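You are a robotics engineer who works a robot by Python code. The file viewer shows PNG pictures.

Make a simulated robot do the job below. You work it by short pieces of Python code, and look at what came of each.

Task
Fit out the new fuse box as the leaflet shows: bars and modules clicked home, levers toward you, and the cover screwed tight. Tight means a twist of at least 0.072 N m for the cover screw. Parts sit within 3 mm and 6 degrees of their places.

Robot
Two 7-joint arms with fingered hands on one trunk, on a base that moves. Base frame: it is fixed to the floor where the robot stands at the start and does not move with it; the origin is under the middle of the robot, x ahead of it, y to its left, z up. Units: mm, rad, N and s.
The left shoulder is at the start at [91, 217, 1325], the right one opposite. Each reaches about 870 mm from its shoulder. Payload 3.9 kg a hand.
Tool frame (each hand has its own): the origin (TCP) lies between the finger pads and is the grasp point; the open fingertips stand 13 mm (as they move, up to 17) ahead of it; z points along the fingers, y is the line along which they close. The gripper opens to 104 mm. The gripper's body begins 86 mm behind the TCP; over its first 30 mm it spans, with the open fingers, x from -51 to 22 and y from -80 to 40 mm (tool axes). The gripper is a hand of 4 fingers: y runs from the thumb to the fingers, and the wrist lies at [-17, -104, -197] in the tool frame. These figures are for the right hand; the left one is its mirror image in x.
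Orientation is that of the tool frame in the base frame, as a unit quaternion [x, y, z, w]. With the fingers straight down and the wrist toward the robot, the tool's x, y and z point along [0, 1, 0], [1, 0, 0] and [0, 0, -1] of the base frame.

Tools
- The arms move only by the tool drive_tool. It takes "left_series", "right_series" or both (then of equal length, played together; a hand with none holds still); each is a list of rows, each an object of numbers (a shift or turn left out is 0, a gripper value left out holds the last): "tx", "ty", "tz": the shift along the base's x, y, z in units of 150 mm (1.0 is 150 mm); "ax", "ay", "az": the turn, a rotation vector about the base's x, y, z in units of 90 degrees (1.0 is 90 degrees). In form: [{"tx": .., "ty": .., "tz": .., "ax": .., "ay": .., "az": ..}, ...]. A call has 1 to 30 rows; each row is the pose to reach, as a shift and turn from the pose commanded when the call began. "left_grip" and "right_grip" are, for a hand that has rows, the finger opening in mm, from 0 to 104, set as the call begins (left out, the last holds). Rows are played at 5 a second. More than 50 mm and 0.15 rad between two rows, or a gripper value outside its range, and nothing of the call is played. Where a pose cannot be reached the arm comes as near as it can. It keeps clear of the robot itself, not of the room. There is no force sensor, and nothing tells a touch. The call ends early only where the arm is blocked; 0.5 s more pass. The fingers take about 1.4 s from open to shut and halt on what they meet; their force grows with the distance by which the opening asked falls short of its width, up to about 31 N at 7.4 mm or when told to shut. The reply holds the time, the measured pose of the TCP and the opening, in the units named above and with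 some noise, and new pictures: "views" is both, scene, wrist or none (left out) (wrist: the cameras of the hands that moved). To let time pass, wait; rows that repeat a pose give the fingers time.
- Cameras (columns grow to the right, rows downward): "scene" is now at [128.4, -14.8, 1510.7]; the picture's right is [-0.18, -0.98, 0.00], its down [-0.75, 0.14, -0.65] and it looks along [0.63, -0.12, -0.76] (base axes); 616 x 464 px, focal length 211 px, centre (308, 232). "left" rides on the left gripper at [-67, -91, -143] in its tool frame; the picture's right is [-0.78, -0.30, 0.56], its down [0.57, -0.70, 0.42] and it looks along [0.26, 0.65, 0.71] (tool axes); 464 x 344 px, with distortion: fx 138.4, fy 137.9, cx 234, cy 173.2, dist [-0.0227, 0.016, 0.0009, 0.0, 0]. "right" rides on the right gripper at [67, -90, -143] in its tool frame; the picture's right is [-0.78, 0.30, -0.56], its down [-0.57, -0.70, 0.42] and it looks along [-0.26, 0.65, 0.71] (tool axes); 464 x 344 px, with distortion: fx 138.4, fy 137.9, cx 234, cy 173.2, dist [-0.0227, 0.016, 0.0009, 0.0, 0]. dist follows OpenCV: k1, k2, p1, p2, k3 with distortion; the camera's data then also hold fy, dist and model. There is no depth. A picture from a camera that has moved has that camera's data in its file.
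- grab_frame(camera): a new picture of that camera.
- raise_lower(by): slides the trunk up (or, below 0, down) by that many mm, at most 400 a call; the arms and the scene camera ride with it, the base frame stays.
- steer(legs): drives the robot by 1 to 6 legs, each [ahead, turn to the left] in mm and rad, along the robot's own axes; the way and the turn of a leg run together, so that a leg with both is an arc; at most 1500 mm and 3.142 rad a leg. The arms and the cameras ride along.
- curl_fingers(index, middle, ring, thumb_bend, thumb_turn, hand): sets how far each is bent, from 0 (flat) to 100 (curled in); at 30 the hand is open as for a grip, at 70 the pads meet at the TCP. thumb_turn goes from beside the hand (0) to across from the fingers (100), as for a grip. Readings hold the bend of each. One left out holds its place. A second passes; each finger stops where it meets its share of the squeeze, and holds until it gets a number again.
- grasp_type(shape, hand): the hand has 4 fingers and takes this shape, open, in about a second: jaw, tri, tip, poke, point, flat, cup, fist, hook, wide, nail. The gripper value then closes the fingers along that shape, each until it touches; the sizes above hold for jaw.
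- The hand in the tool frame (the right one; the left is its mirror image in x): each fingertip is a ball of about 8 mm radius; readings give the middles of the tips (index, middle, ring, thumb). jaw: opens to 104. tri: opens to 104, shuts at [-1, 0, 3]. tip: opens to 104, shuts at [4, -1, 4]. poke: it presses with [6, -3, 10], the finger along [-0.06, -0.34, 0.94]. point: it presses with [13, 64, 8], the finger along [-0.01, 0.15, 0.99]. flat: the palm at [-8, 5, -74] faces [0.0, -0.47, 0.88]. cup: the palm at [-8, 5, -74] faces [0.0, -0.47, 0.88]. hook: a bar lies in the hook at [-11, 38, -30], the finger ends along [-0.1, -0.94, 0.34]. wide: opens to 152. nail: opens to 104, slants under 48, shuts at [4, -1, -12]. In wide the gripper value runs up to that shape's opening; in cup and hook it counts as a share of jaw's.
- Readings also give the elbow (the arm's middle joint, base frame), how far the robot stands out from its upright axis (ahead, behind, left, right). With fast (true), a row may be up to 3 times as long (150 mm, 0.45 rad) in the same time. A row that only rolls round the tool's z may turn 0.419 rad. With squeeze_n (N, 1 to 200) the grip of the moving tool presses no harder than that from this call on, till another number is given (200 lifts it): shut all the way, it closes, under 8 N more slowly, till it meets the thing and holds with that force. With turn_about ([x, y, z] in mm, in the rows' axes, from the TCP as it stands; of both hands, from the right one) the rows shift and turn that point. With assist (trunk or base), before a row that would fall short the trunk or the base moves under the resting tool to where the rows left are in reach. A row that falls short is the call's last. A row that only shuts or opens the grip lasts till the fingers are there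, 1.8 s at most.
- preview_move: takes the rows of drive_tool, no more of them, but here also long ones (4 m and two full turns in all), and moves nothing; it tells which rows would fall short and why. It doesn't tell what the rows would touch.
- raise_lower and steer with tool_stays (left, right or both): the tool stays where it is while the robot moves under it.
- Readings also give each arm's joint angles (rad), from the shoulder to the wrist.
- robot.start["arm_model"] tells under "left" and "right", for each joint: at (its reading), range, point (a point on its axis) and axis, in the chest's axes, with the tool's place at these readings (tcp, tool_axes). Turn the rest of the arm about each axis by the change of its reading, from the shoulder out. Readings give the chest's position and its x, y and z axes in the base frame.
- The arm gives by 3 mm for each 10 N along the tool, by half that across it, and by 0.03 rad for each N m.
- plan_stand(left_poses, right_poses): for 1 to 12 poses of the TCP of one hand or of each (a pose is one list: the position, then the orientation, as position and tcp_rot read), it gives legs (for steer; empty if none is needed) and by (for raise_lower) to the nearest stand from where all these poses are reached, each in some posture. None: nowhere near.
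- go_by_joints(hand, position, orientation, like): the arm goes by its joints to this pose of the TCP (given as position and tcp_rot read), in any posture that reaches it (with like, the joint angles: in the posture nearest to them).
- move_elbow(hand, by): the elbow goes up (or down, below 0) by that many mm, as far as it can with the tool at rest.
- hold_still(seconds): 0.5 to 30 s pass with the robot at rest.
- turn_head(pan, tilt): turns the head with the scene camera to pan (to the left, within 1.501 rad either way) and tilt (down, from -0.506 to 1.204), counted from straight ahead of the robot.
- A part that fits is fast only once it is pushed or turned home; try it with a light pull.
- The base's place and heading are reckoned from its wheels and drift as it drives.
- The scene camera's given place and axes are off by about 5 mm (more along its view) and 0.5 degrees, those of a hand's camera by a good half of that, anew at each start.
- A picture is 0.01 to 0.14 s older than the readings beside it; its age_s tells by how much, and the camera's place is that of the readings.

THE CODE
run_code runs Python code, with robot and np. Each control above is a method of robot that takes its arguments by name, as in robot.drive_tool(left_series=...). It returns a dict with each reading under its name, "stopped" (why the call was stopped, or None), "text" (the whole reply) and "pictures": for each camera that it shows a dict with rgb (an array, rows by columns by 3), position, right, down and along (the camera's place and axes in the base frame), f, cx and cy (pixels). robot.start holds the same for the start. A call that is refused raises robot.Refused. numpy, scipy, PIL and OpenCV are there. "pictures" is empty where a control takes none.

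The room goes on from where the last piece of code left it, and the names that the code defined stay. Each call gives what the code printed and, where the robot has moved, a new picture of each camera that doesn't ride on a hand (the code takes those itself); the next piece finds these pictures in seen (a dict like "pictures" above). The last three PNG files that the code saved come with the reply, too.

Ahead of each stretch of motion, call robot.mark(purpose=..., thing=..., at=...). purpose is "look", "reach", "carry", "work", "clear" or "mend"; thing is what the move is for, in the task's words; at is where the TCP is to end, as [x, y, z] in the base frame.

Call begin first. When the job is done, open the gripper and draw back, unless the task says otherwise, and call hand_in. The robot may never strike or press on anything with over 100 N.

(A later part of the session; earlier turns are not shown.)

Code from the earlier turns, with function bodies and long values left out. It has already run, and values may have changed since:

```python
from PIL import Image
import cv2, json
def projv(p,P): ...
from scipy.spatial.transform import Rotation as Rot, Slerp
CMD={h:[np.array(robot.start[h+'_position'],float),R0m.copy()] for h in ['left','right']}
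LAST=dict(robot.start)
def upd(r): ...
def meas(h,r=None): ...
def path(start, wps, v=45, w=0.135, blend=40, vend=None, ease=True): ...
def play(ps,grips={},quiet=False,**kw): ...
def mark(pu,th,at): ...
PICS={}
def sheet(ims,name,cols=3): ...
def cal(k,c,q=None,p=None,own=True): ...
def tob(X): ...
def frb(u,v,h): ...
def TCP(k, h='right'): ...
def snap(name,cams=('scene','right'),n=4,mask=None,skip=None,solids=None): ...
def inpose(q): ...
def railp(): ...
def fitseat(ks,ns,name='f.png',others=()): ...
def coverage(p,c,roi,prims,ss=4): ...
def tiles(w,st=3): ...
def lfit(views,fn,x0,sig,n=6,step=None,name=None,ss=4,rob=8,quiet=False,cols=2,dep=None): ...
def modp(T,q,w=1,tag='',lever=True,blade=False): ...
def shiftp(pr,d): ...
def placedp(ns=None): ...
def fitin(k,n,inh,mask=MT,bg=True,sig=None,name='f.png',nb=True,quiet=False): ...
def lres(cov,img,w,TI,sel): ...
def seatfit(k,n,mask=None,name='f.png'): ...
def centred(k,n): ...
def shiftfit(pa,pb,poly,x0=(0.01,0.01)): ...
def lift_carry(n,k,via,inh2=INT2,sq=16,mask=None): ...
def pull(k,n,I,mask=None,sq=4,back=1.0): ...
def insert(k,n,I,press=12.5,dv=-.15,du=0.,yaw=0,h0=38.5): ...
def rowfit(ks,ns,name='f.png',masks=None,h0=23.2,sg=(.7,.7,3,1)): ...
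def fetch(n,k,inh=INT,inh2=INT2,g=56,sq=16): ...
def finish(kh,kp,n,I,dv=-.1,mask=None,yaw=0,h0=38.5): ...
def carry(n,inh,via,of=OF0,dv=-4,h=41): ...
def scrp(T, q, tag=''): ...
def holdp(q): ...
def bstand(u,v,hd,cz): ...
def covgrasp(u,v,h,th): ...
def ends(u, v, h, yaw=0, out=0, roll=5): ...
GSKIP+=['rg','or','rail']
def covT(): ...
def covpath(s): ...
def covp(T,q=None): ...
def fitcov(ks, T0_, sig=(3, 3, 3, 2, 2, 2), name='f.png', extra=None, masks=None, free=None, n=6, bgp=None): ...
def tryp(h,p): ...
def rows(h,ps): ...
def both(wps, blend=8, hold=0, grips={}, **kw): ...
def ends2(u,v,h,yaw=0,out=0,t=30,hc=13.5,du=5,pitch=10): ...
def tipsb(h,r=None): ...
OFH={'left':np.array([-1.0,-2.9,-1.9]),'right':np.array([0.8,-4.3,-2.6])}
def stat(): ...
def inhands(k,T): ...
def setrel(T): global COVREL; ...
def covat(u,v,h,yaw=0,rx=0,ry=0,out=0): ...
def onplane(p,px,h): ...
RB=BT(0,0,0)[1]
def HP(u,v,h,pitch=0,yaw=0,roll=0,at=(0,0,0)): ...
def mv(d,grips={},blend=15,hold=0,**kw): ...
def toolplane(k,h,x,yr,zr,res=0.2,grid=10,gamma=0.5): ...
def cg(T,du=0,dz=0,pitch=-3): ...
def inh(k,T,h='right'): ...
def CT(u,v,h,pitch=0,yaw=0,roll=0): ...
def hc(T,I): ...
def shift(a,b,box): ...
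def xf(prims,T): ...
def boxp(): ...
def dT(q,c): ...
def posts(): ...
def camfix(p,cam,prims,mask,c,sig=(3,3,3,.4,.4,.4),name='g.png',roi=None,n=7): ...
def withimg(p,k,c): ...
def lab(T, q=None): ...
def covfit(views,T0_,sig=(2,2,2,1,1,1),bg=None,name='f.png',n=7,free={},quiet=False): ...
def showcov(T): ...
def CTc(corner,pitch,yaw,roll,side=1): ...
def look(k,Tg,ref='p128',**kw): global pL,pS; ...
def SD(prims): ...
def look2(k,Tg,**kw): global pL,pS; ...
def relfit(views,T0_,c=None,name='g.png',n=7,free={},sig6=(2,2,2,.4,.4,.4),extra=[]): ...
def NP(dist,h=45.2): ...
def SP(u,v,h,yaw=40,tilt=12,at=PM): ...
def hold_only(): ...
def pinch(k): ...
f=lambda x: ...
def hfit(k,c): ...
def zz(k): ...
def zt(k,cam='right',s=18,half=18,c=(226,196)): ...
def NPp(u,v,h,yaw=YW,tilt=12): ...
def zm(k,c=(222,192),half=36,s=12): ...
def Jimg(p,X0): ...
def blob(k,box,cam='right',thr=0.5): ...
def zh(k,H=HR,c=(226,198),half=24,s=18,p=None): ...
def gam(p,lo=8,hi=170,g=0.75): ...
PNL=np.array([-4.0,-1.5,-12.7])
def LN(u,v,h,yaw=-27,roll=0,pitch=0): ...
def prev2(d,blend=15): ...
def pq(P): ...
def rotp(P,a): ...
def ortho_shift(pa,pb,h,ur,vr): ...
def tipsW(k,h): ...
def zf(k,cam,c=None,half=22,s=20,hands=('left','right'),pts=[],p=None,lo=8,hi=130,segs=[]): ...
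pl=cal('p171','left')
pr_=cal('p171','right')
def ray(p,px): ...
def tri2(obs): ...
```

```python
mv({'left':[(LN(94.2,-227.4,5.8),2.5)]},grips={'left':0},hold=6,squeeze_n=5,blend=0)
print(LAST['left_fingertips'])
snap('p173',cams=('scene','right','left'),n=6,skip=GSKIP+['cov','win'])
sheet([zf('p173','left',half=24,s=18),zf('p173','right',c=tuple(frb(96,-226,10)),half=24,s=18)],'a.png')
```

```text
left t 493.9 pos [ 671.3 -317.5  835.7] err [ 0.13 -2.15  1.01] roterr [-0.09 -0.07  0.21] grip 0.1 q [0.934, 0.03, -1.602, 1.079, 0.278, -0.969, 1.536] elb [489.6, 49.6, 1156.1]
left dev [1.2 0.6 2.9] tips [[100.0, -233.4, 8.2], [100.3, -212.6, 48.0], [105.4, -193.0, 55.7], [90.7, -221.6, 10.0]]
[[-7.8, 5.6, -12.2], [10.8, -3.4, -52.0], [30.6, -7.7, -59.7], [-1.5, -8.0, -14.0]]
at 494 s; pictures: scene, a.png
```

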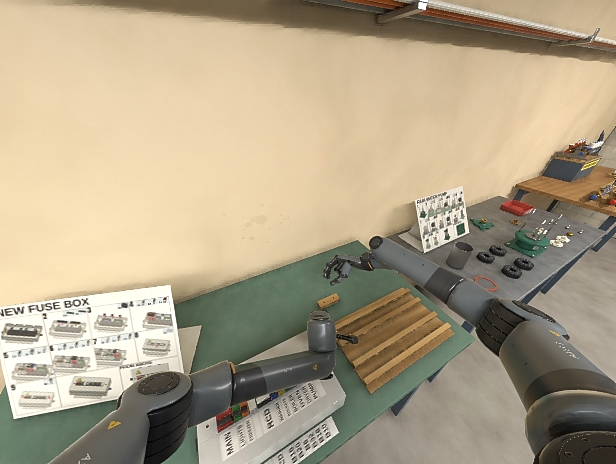

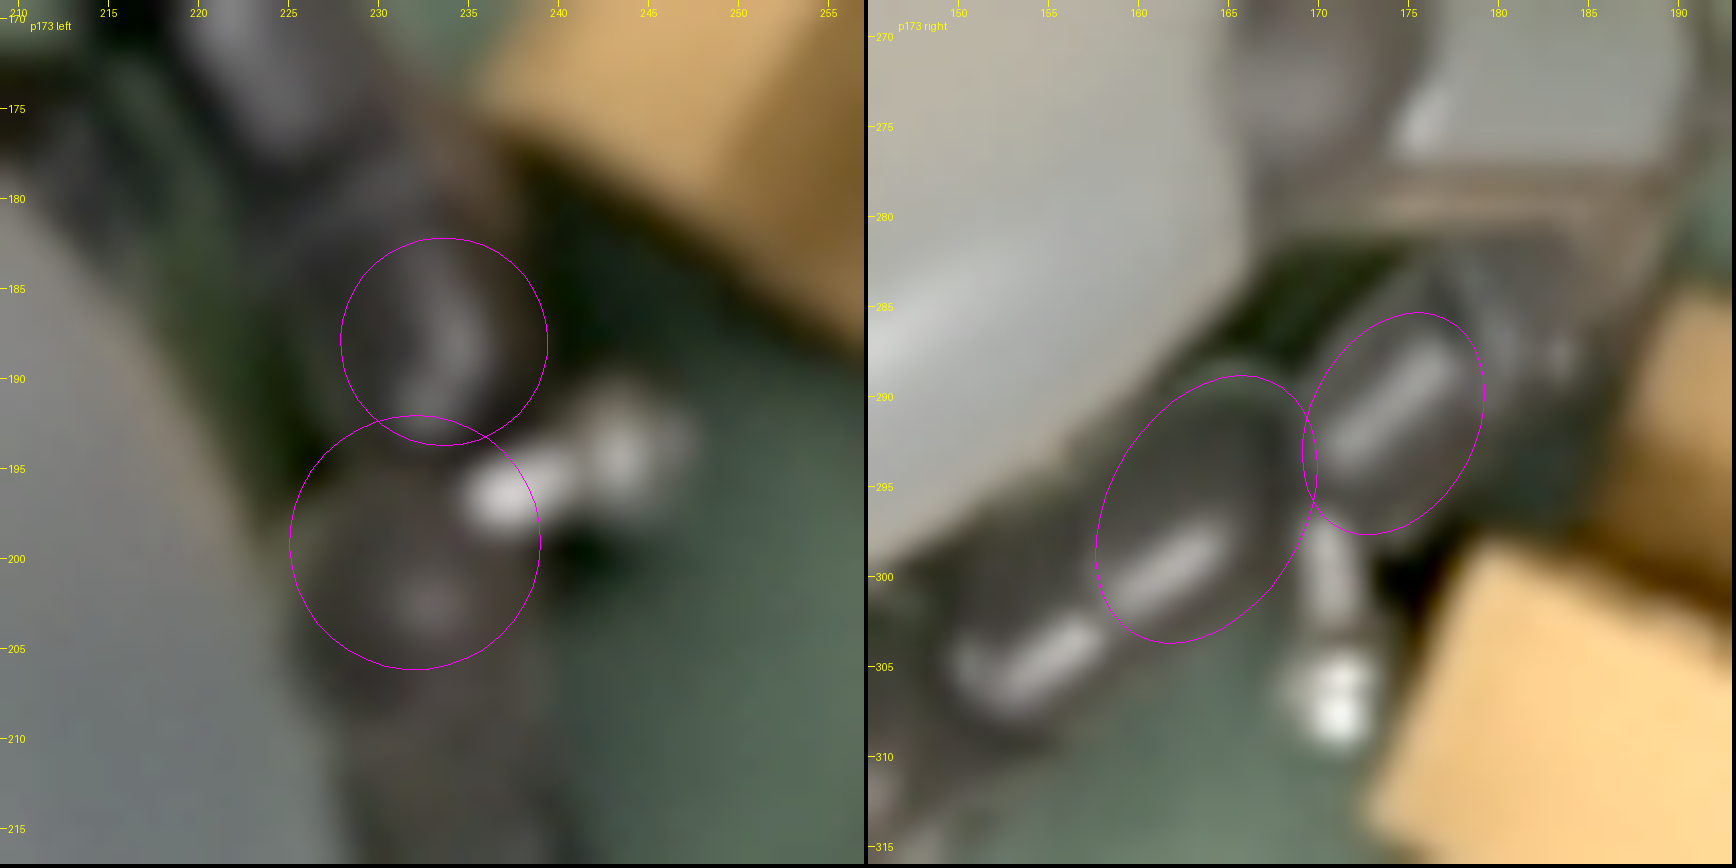

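```python
mv({'left':[(LN(94.2,-227.4,16),6)]},blend=5)
print(LAST['left_fingertips'])
snap('p174',cams=('scene','right','left'),n=6,skip=GSKIP+['cov','win'])
sheet([zf('p174','left',half=24,s=18),zf('p174','right',c=tuple(frb(96,-226,10)),half=24,s=18)],'a.png')
```

```text
left t 494.8 pos [ 669.  -317.7  843.6] err [-2.17 -2.35 -1.29] roterr [-0.09 -0.07  0.21] grip 0.1 q [0.958, 0.051, -1.609, 1.124, 0.3, -0.991, 1.545] elb [493.4, 52.7, 1162.9]
left dev [-1.1  0.7  0.6] tips [[96.6, -232.9, 15.9], [98.5, -212.5, 60.3], [104.5, -194.3, 66.0], [88.4, -221.5, 17.9]]
[[-8.0, 4.4, -12.0], [11.1, -3.0, -56.4], [30.0, -5.8, -62.1], [-1.5, -8.0, -14.0]]
at 495 s; pictures: scene, a.png
```

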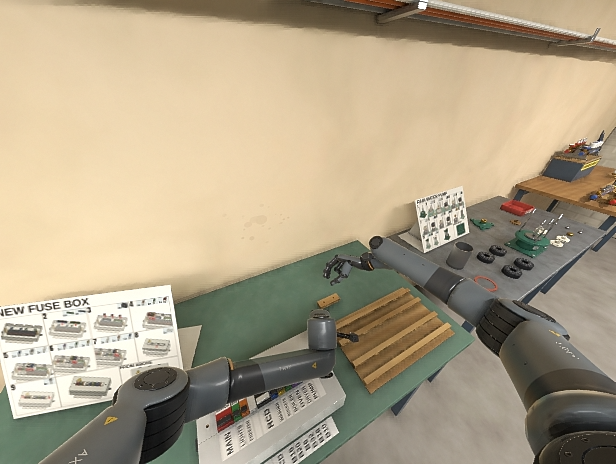

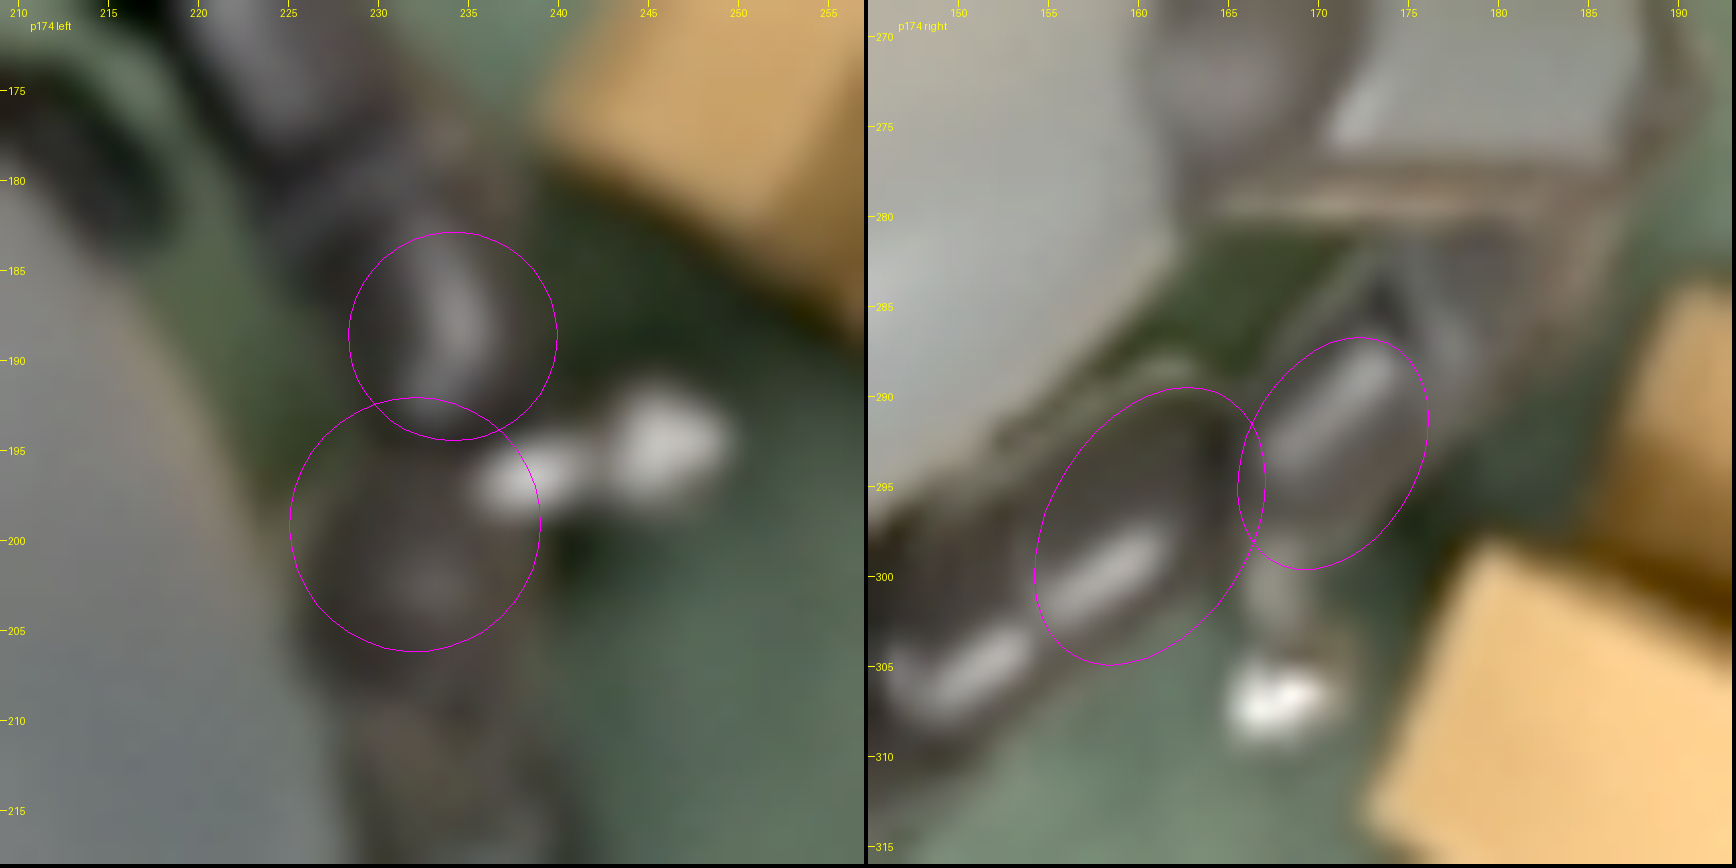

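```python
def intool(k,h,X):
    T=TCP(k,h); return (T[1].T@(X-T[0])).round(1)
for k,a,b in [('p173',(244.3,193.8),(170.8,306.5)),('p174',(246,194.7),(168.3,306.3))]:
    X,e=tri2([(cal(k,'left'),a),(cal(k,'right'),b)]); print(k,tob(X).round(1),intool(k,'left',X),e)
upd(robot.hold_still(seconds=3))
print(LAST['left_fingertips'])
snap('p175',cams=('scene','right','left'),n=6,skip=GSKIP+['cov','win'])
sheet([zf('p175','left',half=24,s=18),zf('p175','right',c=tuple(frb(96,-226,10)),half=24,s=18)],'a.png')
```

```text
p173 [  83.6 -235.5    4.7] [-17.   -7.6  -7.8] [[0.7, -0.3], [-0.3, -0.6]]
p174 [  82.7 -235.     9.1] [-16.1  -7.4  -4.3] [[-0.3, 0.1], [0.1, 0.2]]
[[-8.0, 4.4, -12.0], [11.1, -3.0, -56.4], [30.0, -5.8, -62.1], [-1.5, -8.0, -14.0]]
at 498 s; pictures: scene, a.png
```

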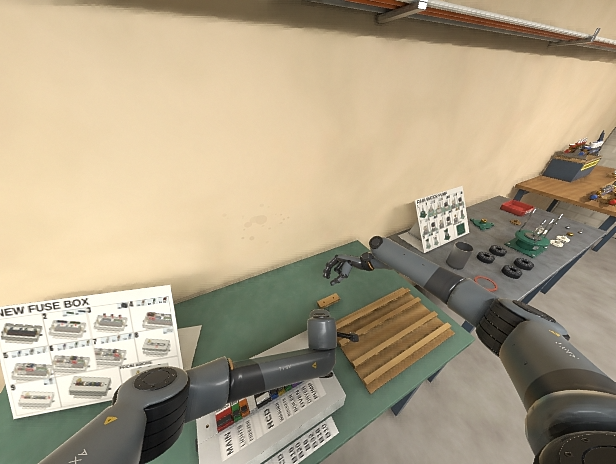

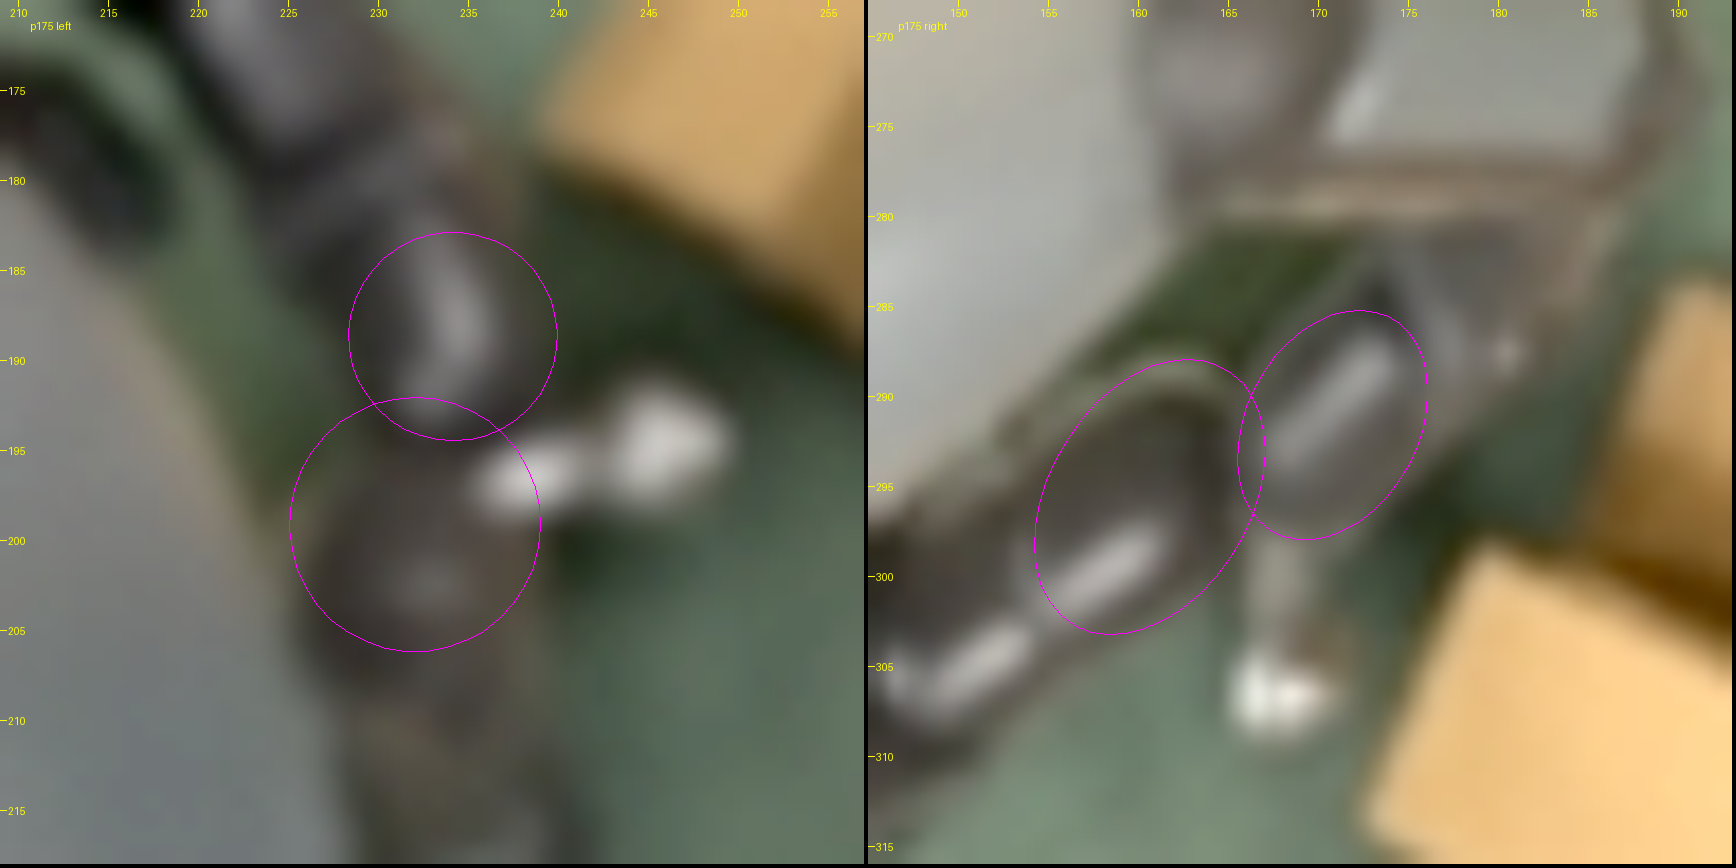

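```python
def unit(v): v=np.array(v,float); return v/np.linalg.norm(v)
HDL=np.array([-18.5,-6.7,-6.3]); NL=unit([-0.94,-0.32,0.08])      # head and axis in the left tool frame
PT=np.array([-1.8,1.7,3.1])
def sframe(az,tau):
    pl_=np.array([np.cos(np.radians(az)),np.sin(np.radians(az)),0]); rt=np.array([pl_[1],-pl_[0],0])
    n=rt*np.cos(np.radians(tau))+np.array([0,0,1.])*np.sin(np.radians(tau)); up=-rt*np.sin(np.radians(tau))+np.array([0,0,1.])*np.cos(np.radians(tau))
    return RB@pl_,RB@n,RB@up
def APose(H,az=-20,tau=50,hd=None,nl=None):
    hd=HDL if hd is None else hd; nl=NL if nl is None else nl
    pl_,n,up=sframe(az,tau); pt=unit(np.cross(nl,[0,0,1.])); ut=unit(np.cross(nl,pt))
    if pt[1]<0: pt=-pt
    if ut[2]>0: ut=-ut
    A=np.stack([pl_,n,up],1)@np.stack([pt,nl,ut],1).T; assert np.linalg.det(A)>0
    return (H-A@hd,A)
def BPose(H,back=0,az=-20,tau=50,g=38,at=None):
    at=PT if at is None else at
    pl_,n,up=sframe(az,tau); y=pl_*np.cos(np.radians(g))+up*np.sin(np.radians(g)); z=-n; A=np.stack([np.cross(y,z),y,z],1)
    return (H+back*n-A@at,A)
HO=frb(175,-182,76)
WL=[(LN(97,-228,40),10),(LN(160,-226,60,yaw=-18,roll=-15),20),(APose(HO),20)]
WR=[(BPose(HO,95),16),(BPose(HO,45),12)]
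prev2({'left':WL,'right':WR+[(BPose(HO,0),12)]})
for h,W__ in (('left',WL),('right',WR)):
    ps=list(path(CMD[h],[(w[0][0]-OFH[h],w[0][1],w[1]) for w in W__],blend=15)); print(h,len(ps))
    for P,A in ps: print(tob(P+A@(PNL if h=='left' else PT)).round(0),end=' ')
    print()
```

```text
15 every row is in reach
left fingertips at the last pose, as now bent (base frame): [[752.0, -256.0, 910.0], [750.0, -209.0, 923.0], [746.0, -193.0, 912.0], [738.0, -249.0, 909.0]]
right fingertips at the last pose, as now bent (base frame): [[754.0, -253.0, 927.0], [762.0, -267.0, 918.0], [740.0, -324.0, 942.0], [723.0, -270.0, 908.0]]
left 13
[  96. -225.   24.] [  97. -225.   32.] [ 100. -225.   41.] [ 115. -225.   47.] [ 134. -224.   53.] [ 151. -224.   59.] [ 163. -219.   63.] [ 166. -210.   64.] [ 170. -200.   66.] [ 173. -191.   67.] [ 176. -181.   68.] [ 179. -172.   69.] [ 181. -166.   69.] 
right 11
[ 202. -302.  131.] [ 193. -290.  135.] [ 185. -278.  138.] [ 176. -265.  142.] [ 167. -253.  146.] [ 159. -240.  150.] [ 157. -231.  145.] [ 159. -224.  136.] [ 162. -217.  128.] [ 165. -210.  119.] [ 166. -205.  113.]
at 498 s; pictures: scene
```

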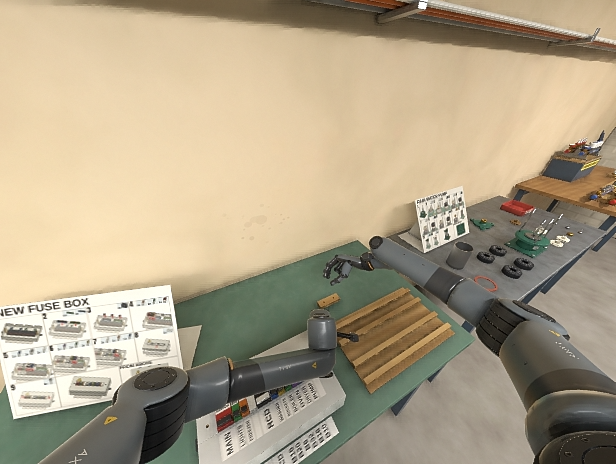

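```python
def pth(h,W__,blend=15): return list(path(CMD[h],[(w[0][0]-OFH[h],w[0][1],w[1]) for w in W__],blend=blend))
def devs(hs=('left','right')):
    for h in hs: print(h,'dev',(tob(meas(h)[0])-tob(CMD[h][0]+OFH[h])).round(1),LAST[h+'_grip_width'],LAST[h+'_fingertips'])
pL=pth('left',WL); pR=[tuple(CMD['right'])]*8+pth('right',[(BPose(HO,65),20),(BPose(HO,38),12)])
mark('mend','first dropped cover screw',BPose(HO,38)[0])
play({'left':pL,'right':pR},{'right':16})
devs()
snap('p176',cams=('scene','right','left'),n=6,skip=GSKIP+['cov','win'])
sheet([zf('p176','left',c=tuple(HO),half=36,s=12,pts=[HO]),zf('p176','right',c=tuple(HO),half=36,s=12,pts=[HO])],'a.png')
sheet([Image.fromarray(gam(PICS['p176'][c])['rgb']).resize((928,688),Image.BICUBIC) for c in ('left','right')],'b.png')
```

```text
left t 501.5 pos [ 743.9 -260.3  896.9] err [-1.52 -1.88 -1.  ] roterr [ 0.25 -0.01 -0.24] grip 0.1 q [0.681, 0.412, -1.203, 1.325, 0.492, -0.391, 1.794] elb [474.4, 177.3, 1131.1]
right t 501.5 pos [ 735.2 -289.8  946.3] err [ 0.54 -1.85 -3.51] roterr [-0.22 -0.22  0.34] grip 17.8 q [0.354, 0.918, -0.649, 1.644, 1.92, -0.428, -0.496] elb [301.9, -537.4, 1165.0]
left dev [-0.4  1.1  0.9] 0.1 [[-8.0, 4.4, -12.0], [11.1, -3.0, -56.4], [30.0, -5.8, -62.1], [-1.5, -8.0, -14.0]]
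right dev [ 1.4  2.2 -1.1] 17.8 [[7.9, 16.6, 3.5], [-10.7, 15.7, 3.9], [-30.0, -7.1, -54.2], [0.5, -17.1, 2.9]]
at 502 s; pictures: scene, a.png, b.png
```

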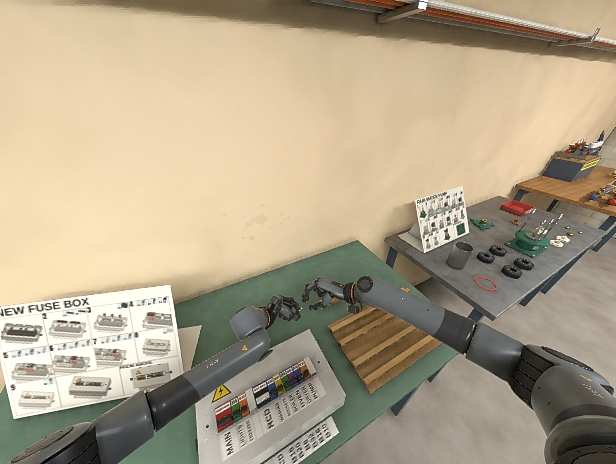

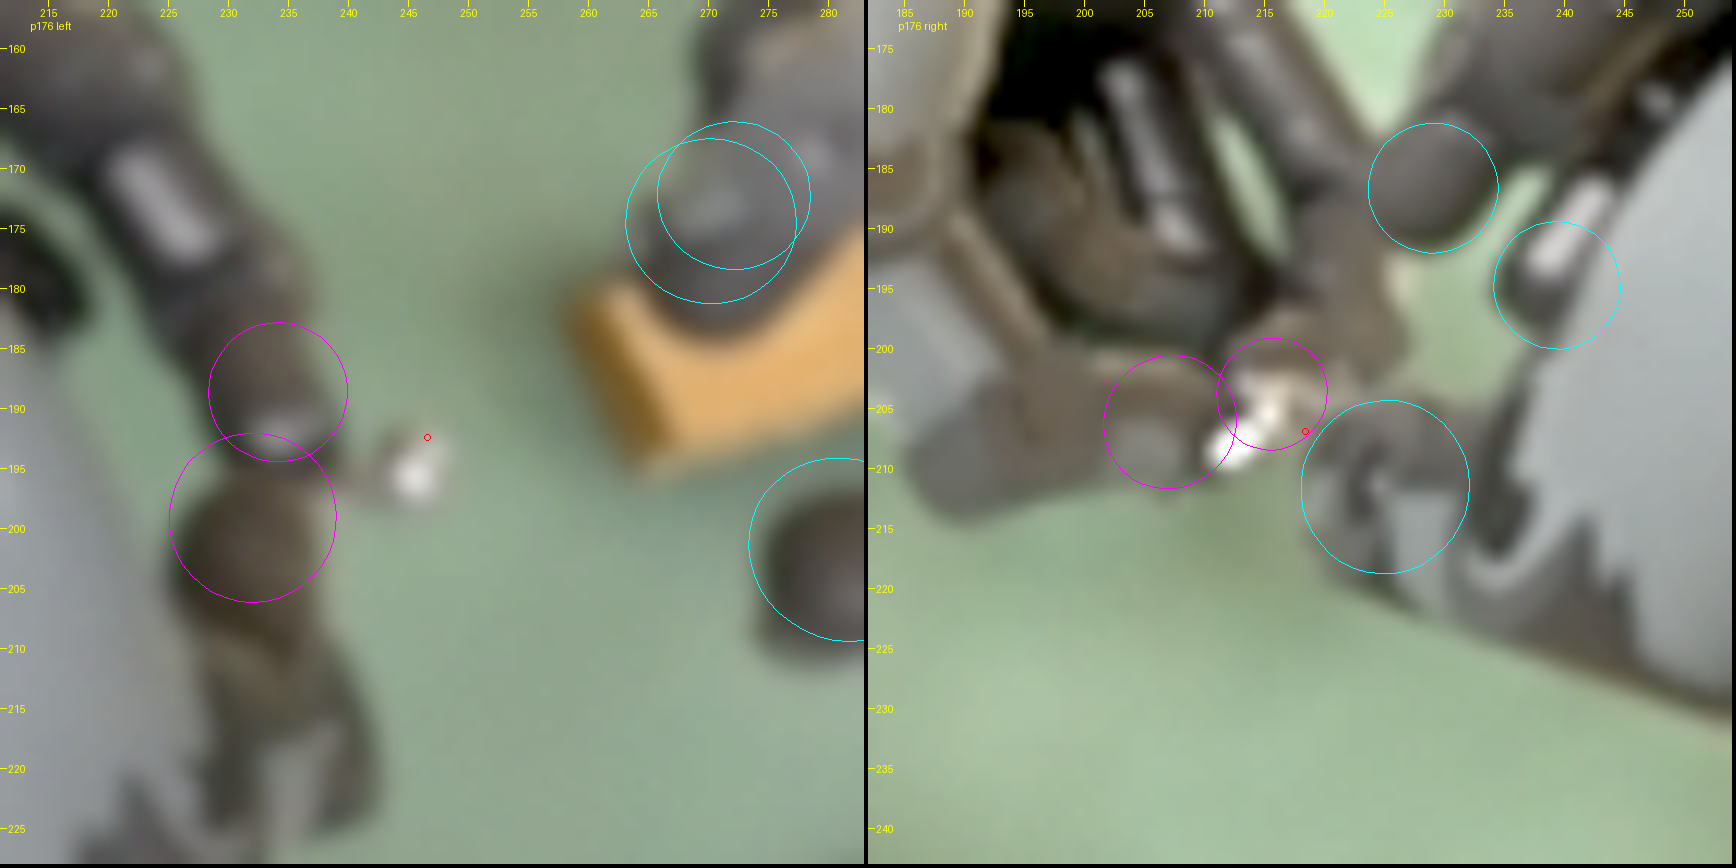

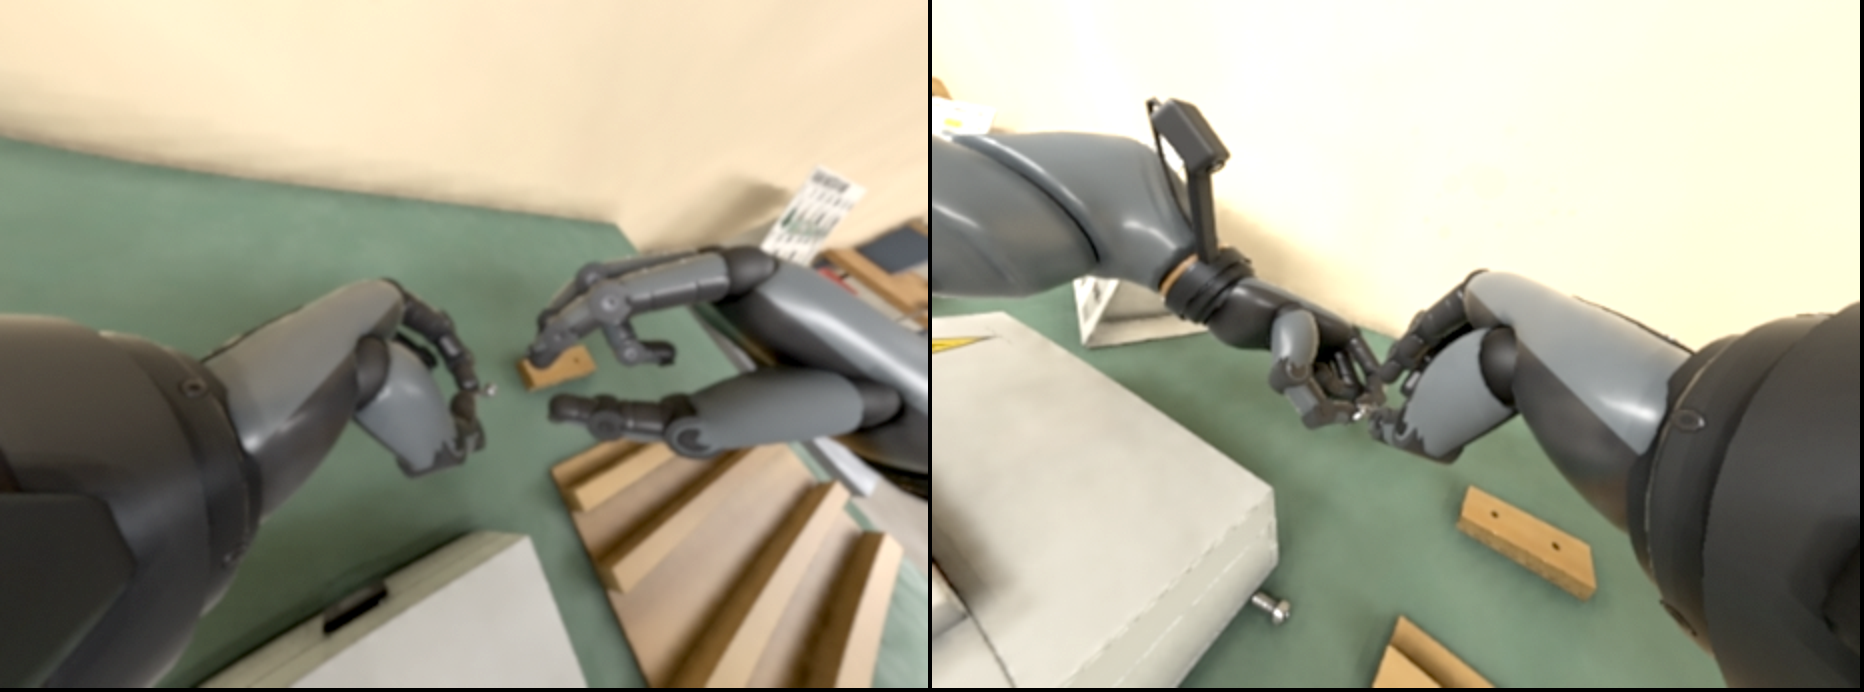

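```python
def rotcam(p,dx,dy):
    q=dict(p); Ac=np.stack([p['right'],p['down'],p['along']],1)@Rot.from_rotvec([dy/p['f'],-dx/p['f'],0]).as_matrix()
    q.update(right=Ac[:,0],down=Ac[:,1],along=Ac[:,2]); return q
def calL(k): return rotcam(cal(k,'left'),0.2,2.4)
print(projv(cal('p176','left'),HO),projv(calL('p176'),HO))
def screwsegs(Hc,n,p):
    n=unit(n); e1=unit(np.cross(n,Hc-p['position'])); e2=np.cross(n,e1); ts=np.linspace(0,2*np.pi,25)
    ring=lambda s,r:[Hc+s*n+r*(np.cos(t)*e1+np.sin(t)*e2) for t in ts]
    S=[ring(2.3,4.5),ring(-2.3,4.5),ring(-20.3,2.45)]
    for g in(1,-1): S+=[[Hc+2.3*n+g*4.5*e1,Hc-2.3*n+g*4.5*e1],[Hc-2.3*n+g*2.45*e1,Hc-20.3*n+g*2.45*e1]]
    return S
pl=calL('p176'); pr_=cal('p176','right')
X,e=tri2([(pl,(245.7,194.5)),(pr_,(215,206))]); print(tob(X).round(1),e,intool('p176','left',X),intool('p176','right',X))
nW=TCP('p176','left')[1]@NL
sheet([zf('p176','left',c=tuple(X),half=16,s=27,p=pl,segs=screwsegs(X,nW,pl),lo=20,hi=130),zf('p176','right',c=tuple(X),half=16,s=27,segs=screwsegs(X,nW,pr_),lo=10,hi=200)],'a.png')
```

```text
[[246.64 192.47]] [[246.87 194.91]]
[ 173.8 -178.1   77.9] [[-0.5, 1.4], [1.0, -0.7]] [-17.2  -7.6  -8. ] [ 1.7  2.1 39.8]
at 502 s; pictures: a.png
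```

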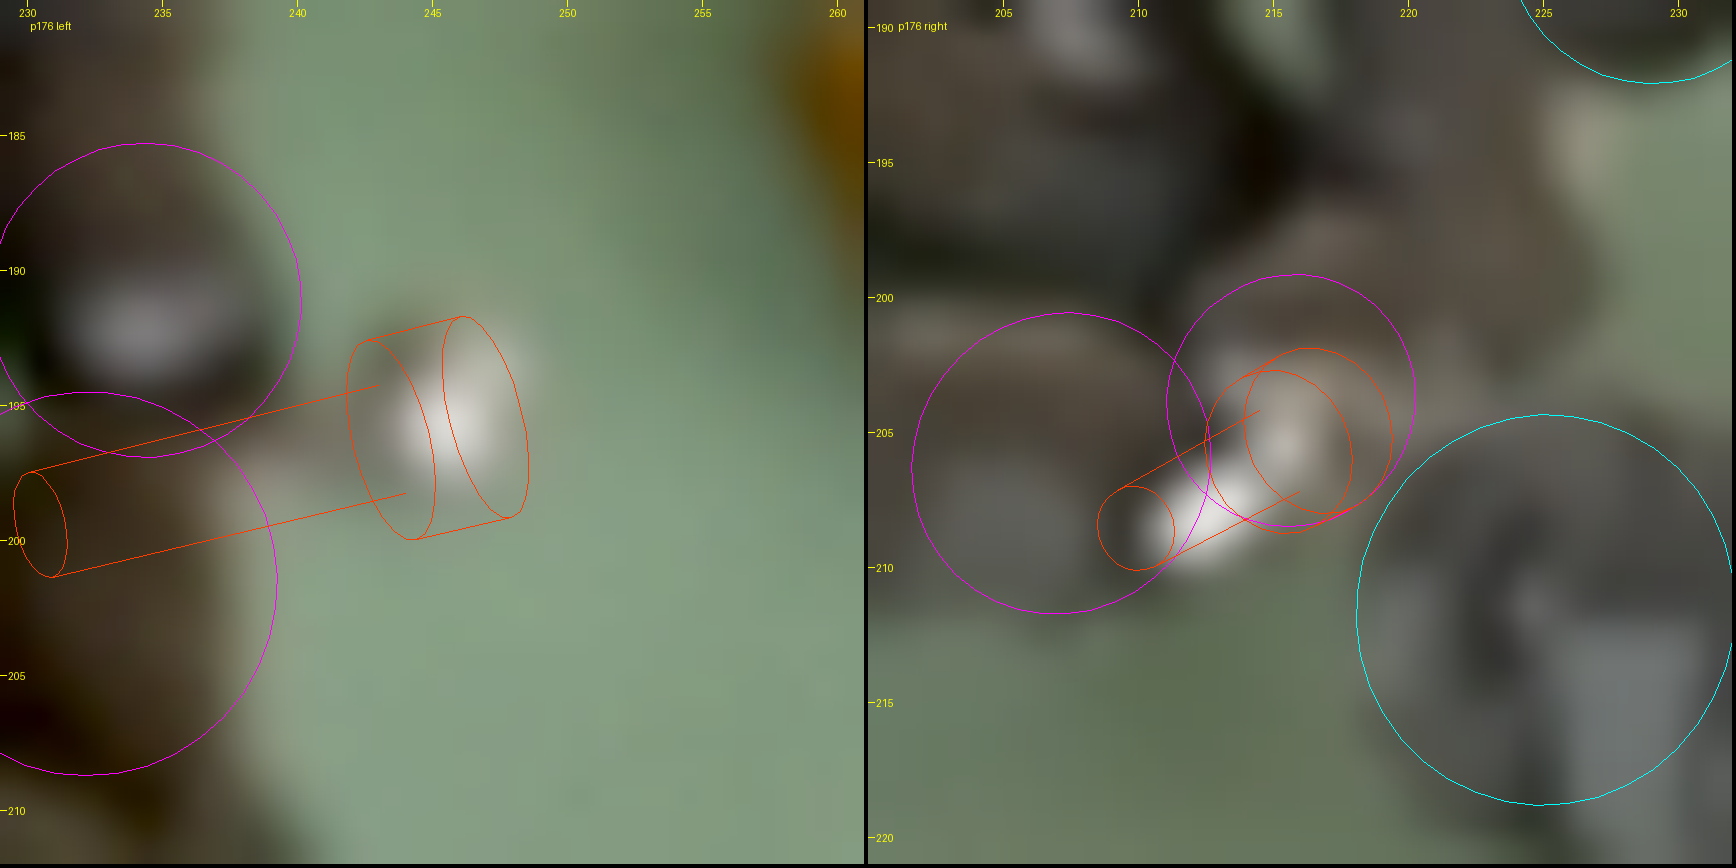

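```python
X,e=tri2([(pl,(245.5,194.7)),(pr_,(216,205.1))]); hb=intool('p176','right',X); print(tob(X).round(1),e,intool('p176','left',X),hb)
def step(h,d,v=8,blend=10,tool=True,**kw):
    P,A=CMD[h]; D=(A@np.array(d,float)) if tool else RB@np.array(d,float)
    play({h:list(path(CMD[h],[(P+D,A,v)],blend=blend))+[(P+D,A)]*kw.pop('hold',0)},kw.pop('grips',{}),quiet=True,**kw); devs((h,))
step('right',hb-PT-[0,0,10],v=9)
snap('p177',cams=('scene','right','left'),n=6,skip=GSKIP+['cov','win'])
pl=calL('p177'); pr_=cal('p177','right')
sheet([zf('p177','left',c=tuple(X),half=24,s=18,p=pl,segs=screwsegs(X,nW,pl),lo=20,hi=130),zf('p177','right',c=tuple(X),half=24,s=18,segs=screwsegs(X,nW,pr_),lo=10,hi=170)],'a.png')
print(intool('p177','right',X))
```

```text
[ 174.5 -178.3   78.4] [[-0.2, 0.5], [0.3, -0.2]] [-17.8  -7.1  -8.4] [ 1.6  2.8 39.4]
right dev [0.2 2.9 1.2] 17.8 [[7.9, 16.6, 3.5], [-10.7, 15.7, 3.9], [-30.0, -7.1, -54.2], [0.5, -17.1, 2.9]]
[-2.9  0.8 13.7]
at 503 s; pictures: scene, a.png
```

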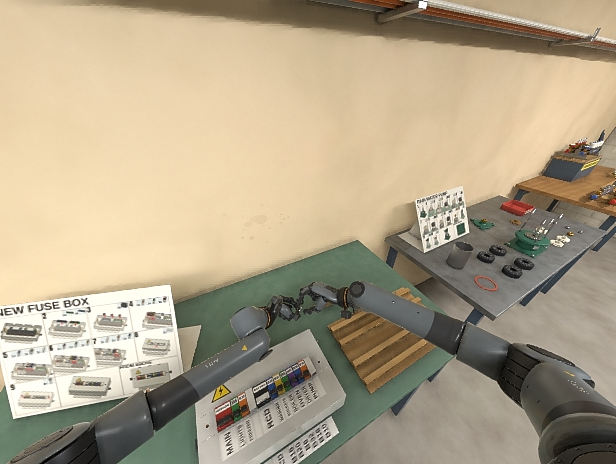

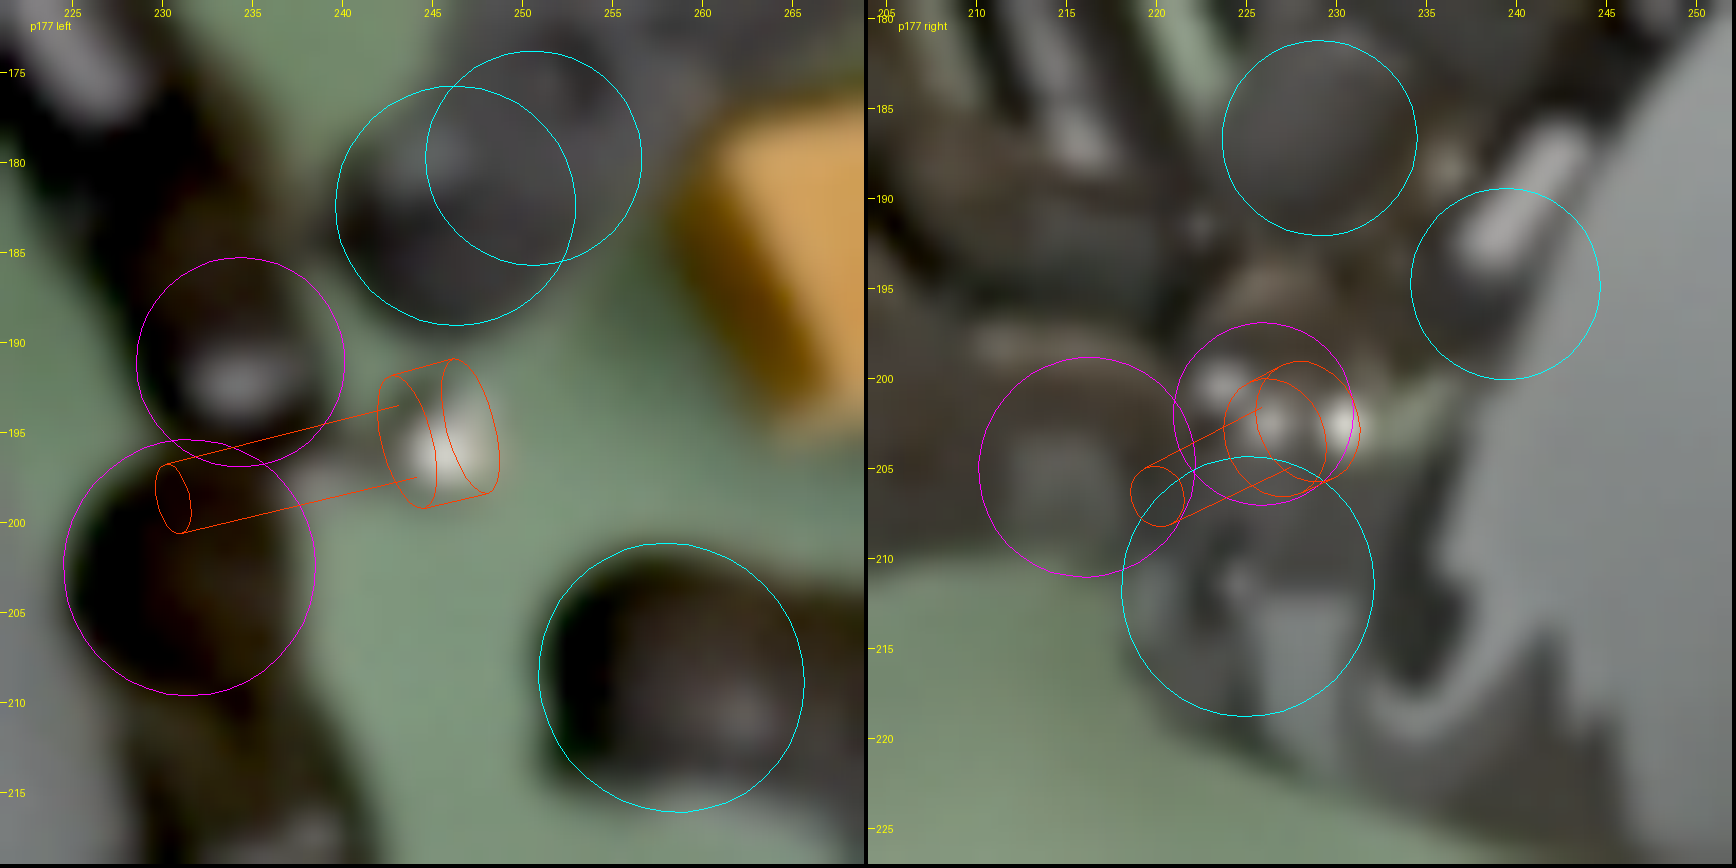

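```python
step('right',np.array([-2.9,0.8,13.7])-PT,v=4)
snap('p178',cams=('scene','right','left'),n=6,skip=GSKIP+['cov','win'])
def two(k,X,nW,half=24,s=18,name='a.png',pts=[]):
    pl=calL(k); pr_=cal(k,'right')
    sheet([zf(k,'left',c=tuple(X),half=half,s=s,p=pl,segs=screwsegs(X,nW,pl),lo=15,hi=130,pts=pts),zf(k,'right',c=tuple(X),half=half,s=s,segs=screwsegs(X,nW,pr_),lo=10,hi=170,pts=pts)],name)
two('p178',X,nW)
print(intool('p178','right',X),intool('p178','left',X)); devs()
```

```text
right dev [ 1.3  2.  -0.5] 17.9 [[7.9, 16.6, 3.5], [-10.7, 15.7, 3.9], [-30.0, -7.1, -54.2], [0.5, -17.1, 2.9]]
[-0.7  1.8  3.2] [-18.1  -7.1  -8.3]
left dev [-0.4  1.4  0.7] 0.1 [[-8.0, 4.4, -12.0], [11.1, -3.0, -56.4], [30.0, -5.8, -62.1], [0.2, -9.2, -13.8]]
right dev [ 1.3  2.  -0.5] 17.9 [[7.9, 16.6, 3.5], [-10.7, 15.7, 3.9], [-30.0, -7.1, -54.2], [0.5, -17.1, 2.9]]
at 504 s; pictures: scene, a.png
```

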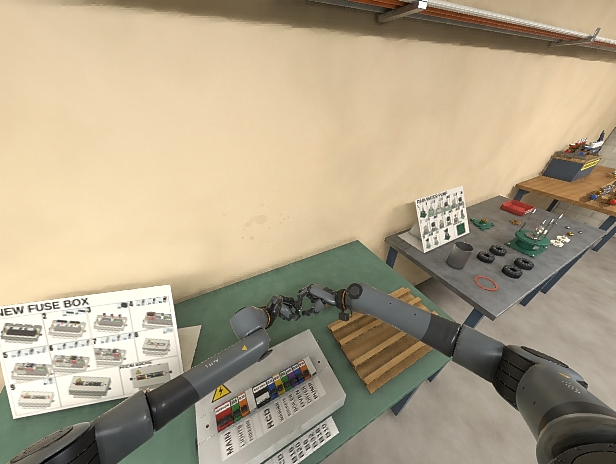

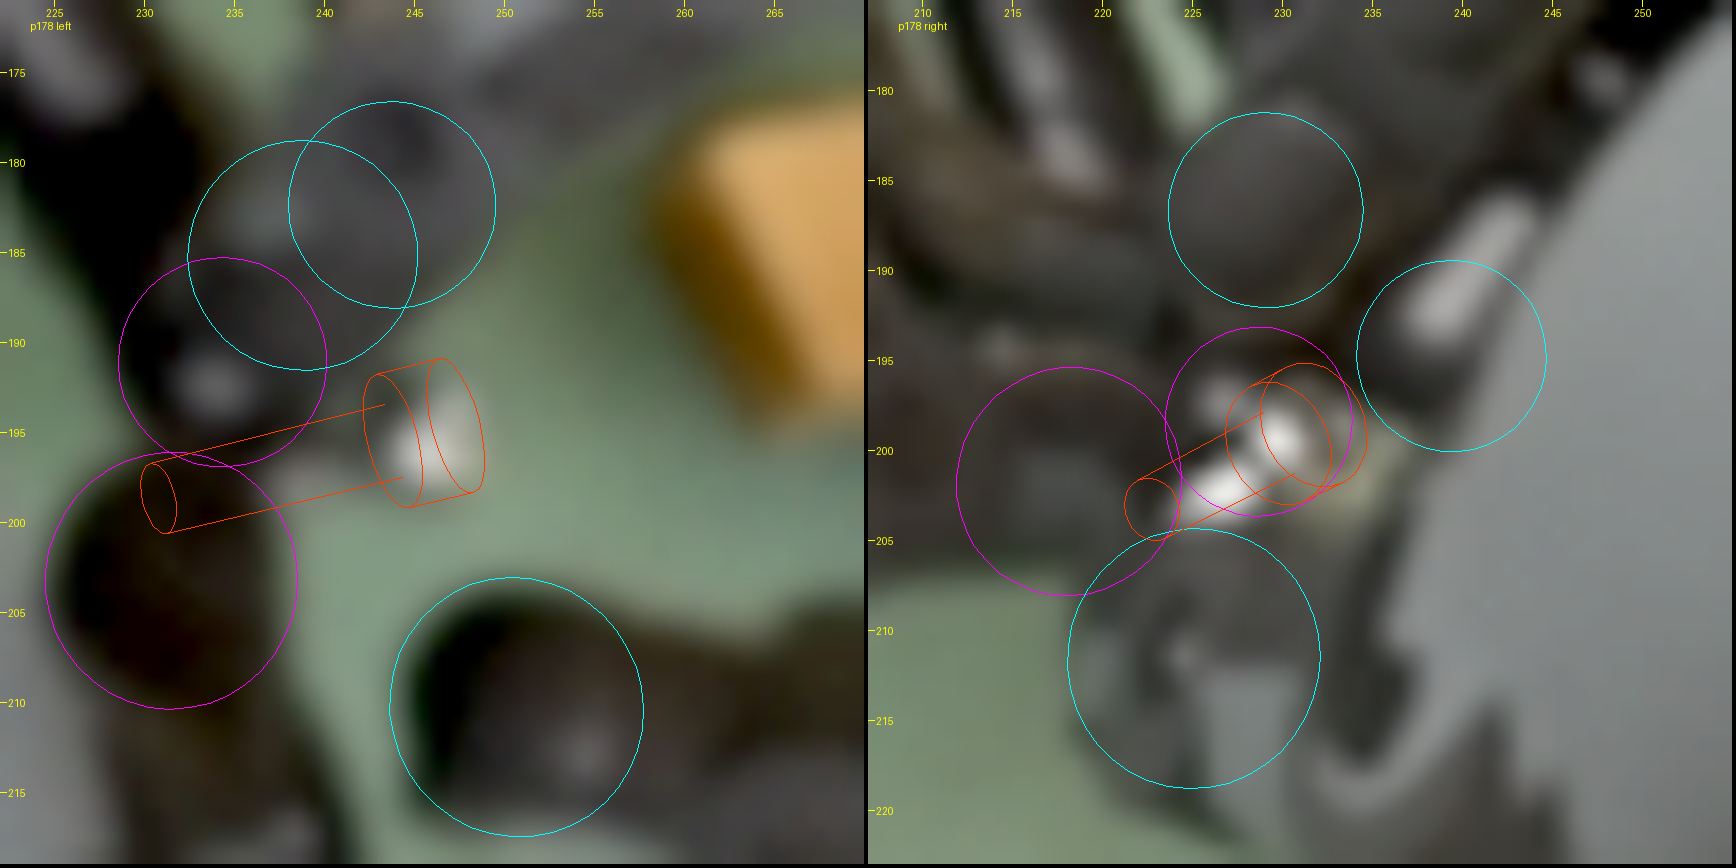

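```python
step('right',[0.9,0,0.2],v=2,blend=0,grips={'right':0},hold=7,squeeze_n=4)
snap('p179',cams=('scene','right','left'),n=6,skip=GSKIP+['cov','win'])
two('p179',X,nW)
print(intool('p179','right',X),intool('p179','left',X)); devs()
```

```text
right dev [ 1.4  1.7 -1. ] 1.2 [[6.2, 5.4, 4.5], [-10.3, 7.9, 2.8], [-30.5, -6.3, -60.2], [-0.4, -10.5, 1.9]]
[-1.1  1.9  2.7] [-18.   -7.1  -8.3]
left dev [-0.4  1.3  0.8] 0.1 [[-8.0, 4.4, -12.0], [10.3, -3.2, -52.0], [30.8, -6.2, -60.6], [0.2, -9.4, -13.3]]
right dev [ 1.4  1.7 -1. ] 1.2 [[6.2, 5.4, 4.5], [-10.3, 7.9, 2.8], [-30.5, -6.3, -60.2], [-0.4, -10.5, 1.9]]
at 506 s; pictures: scene, a.png
```

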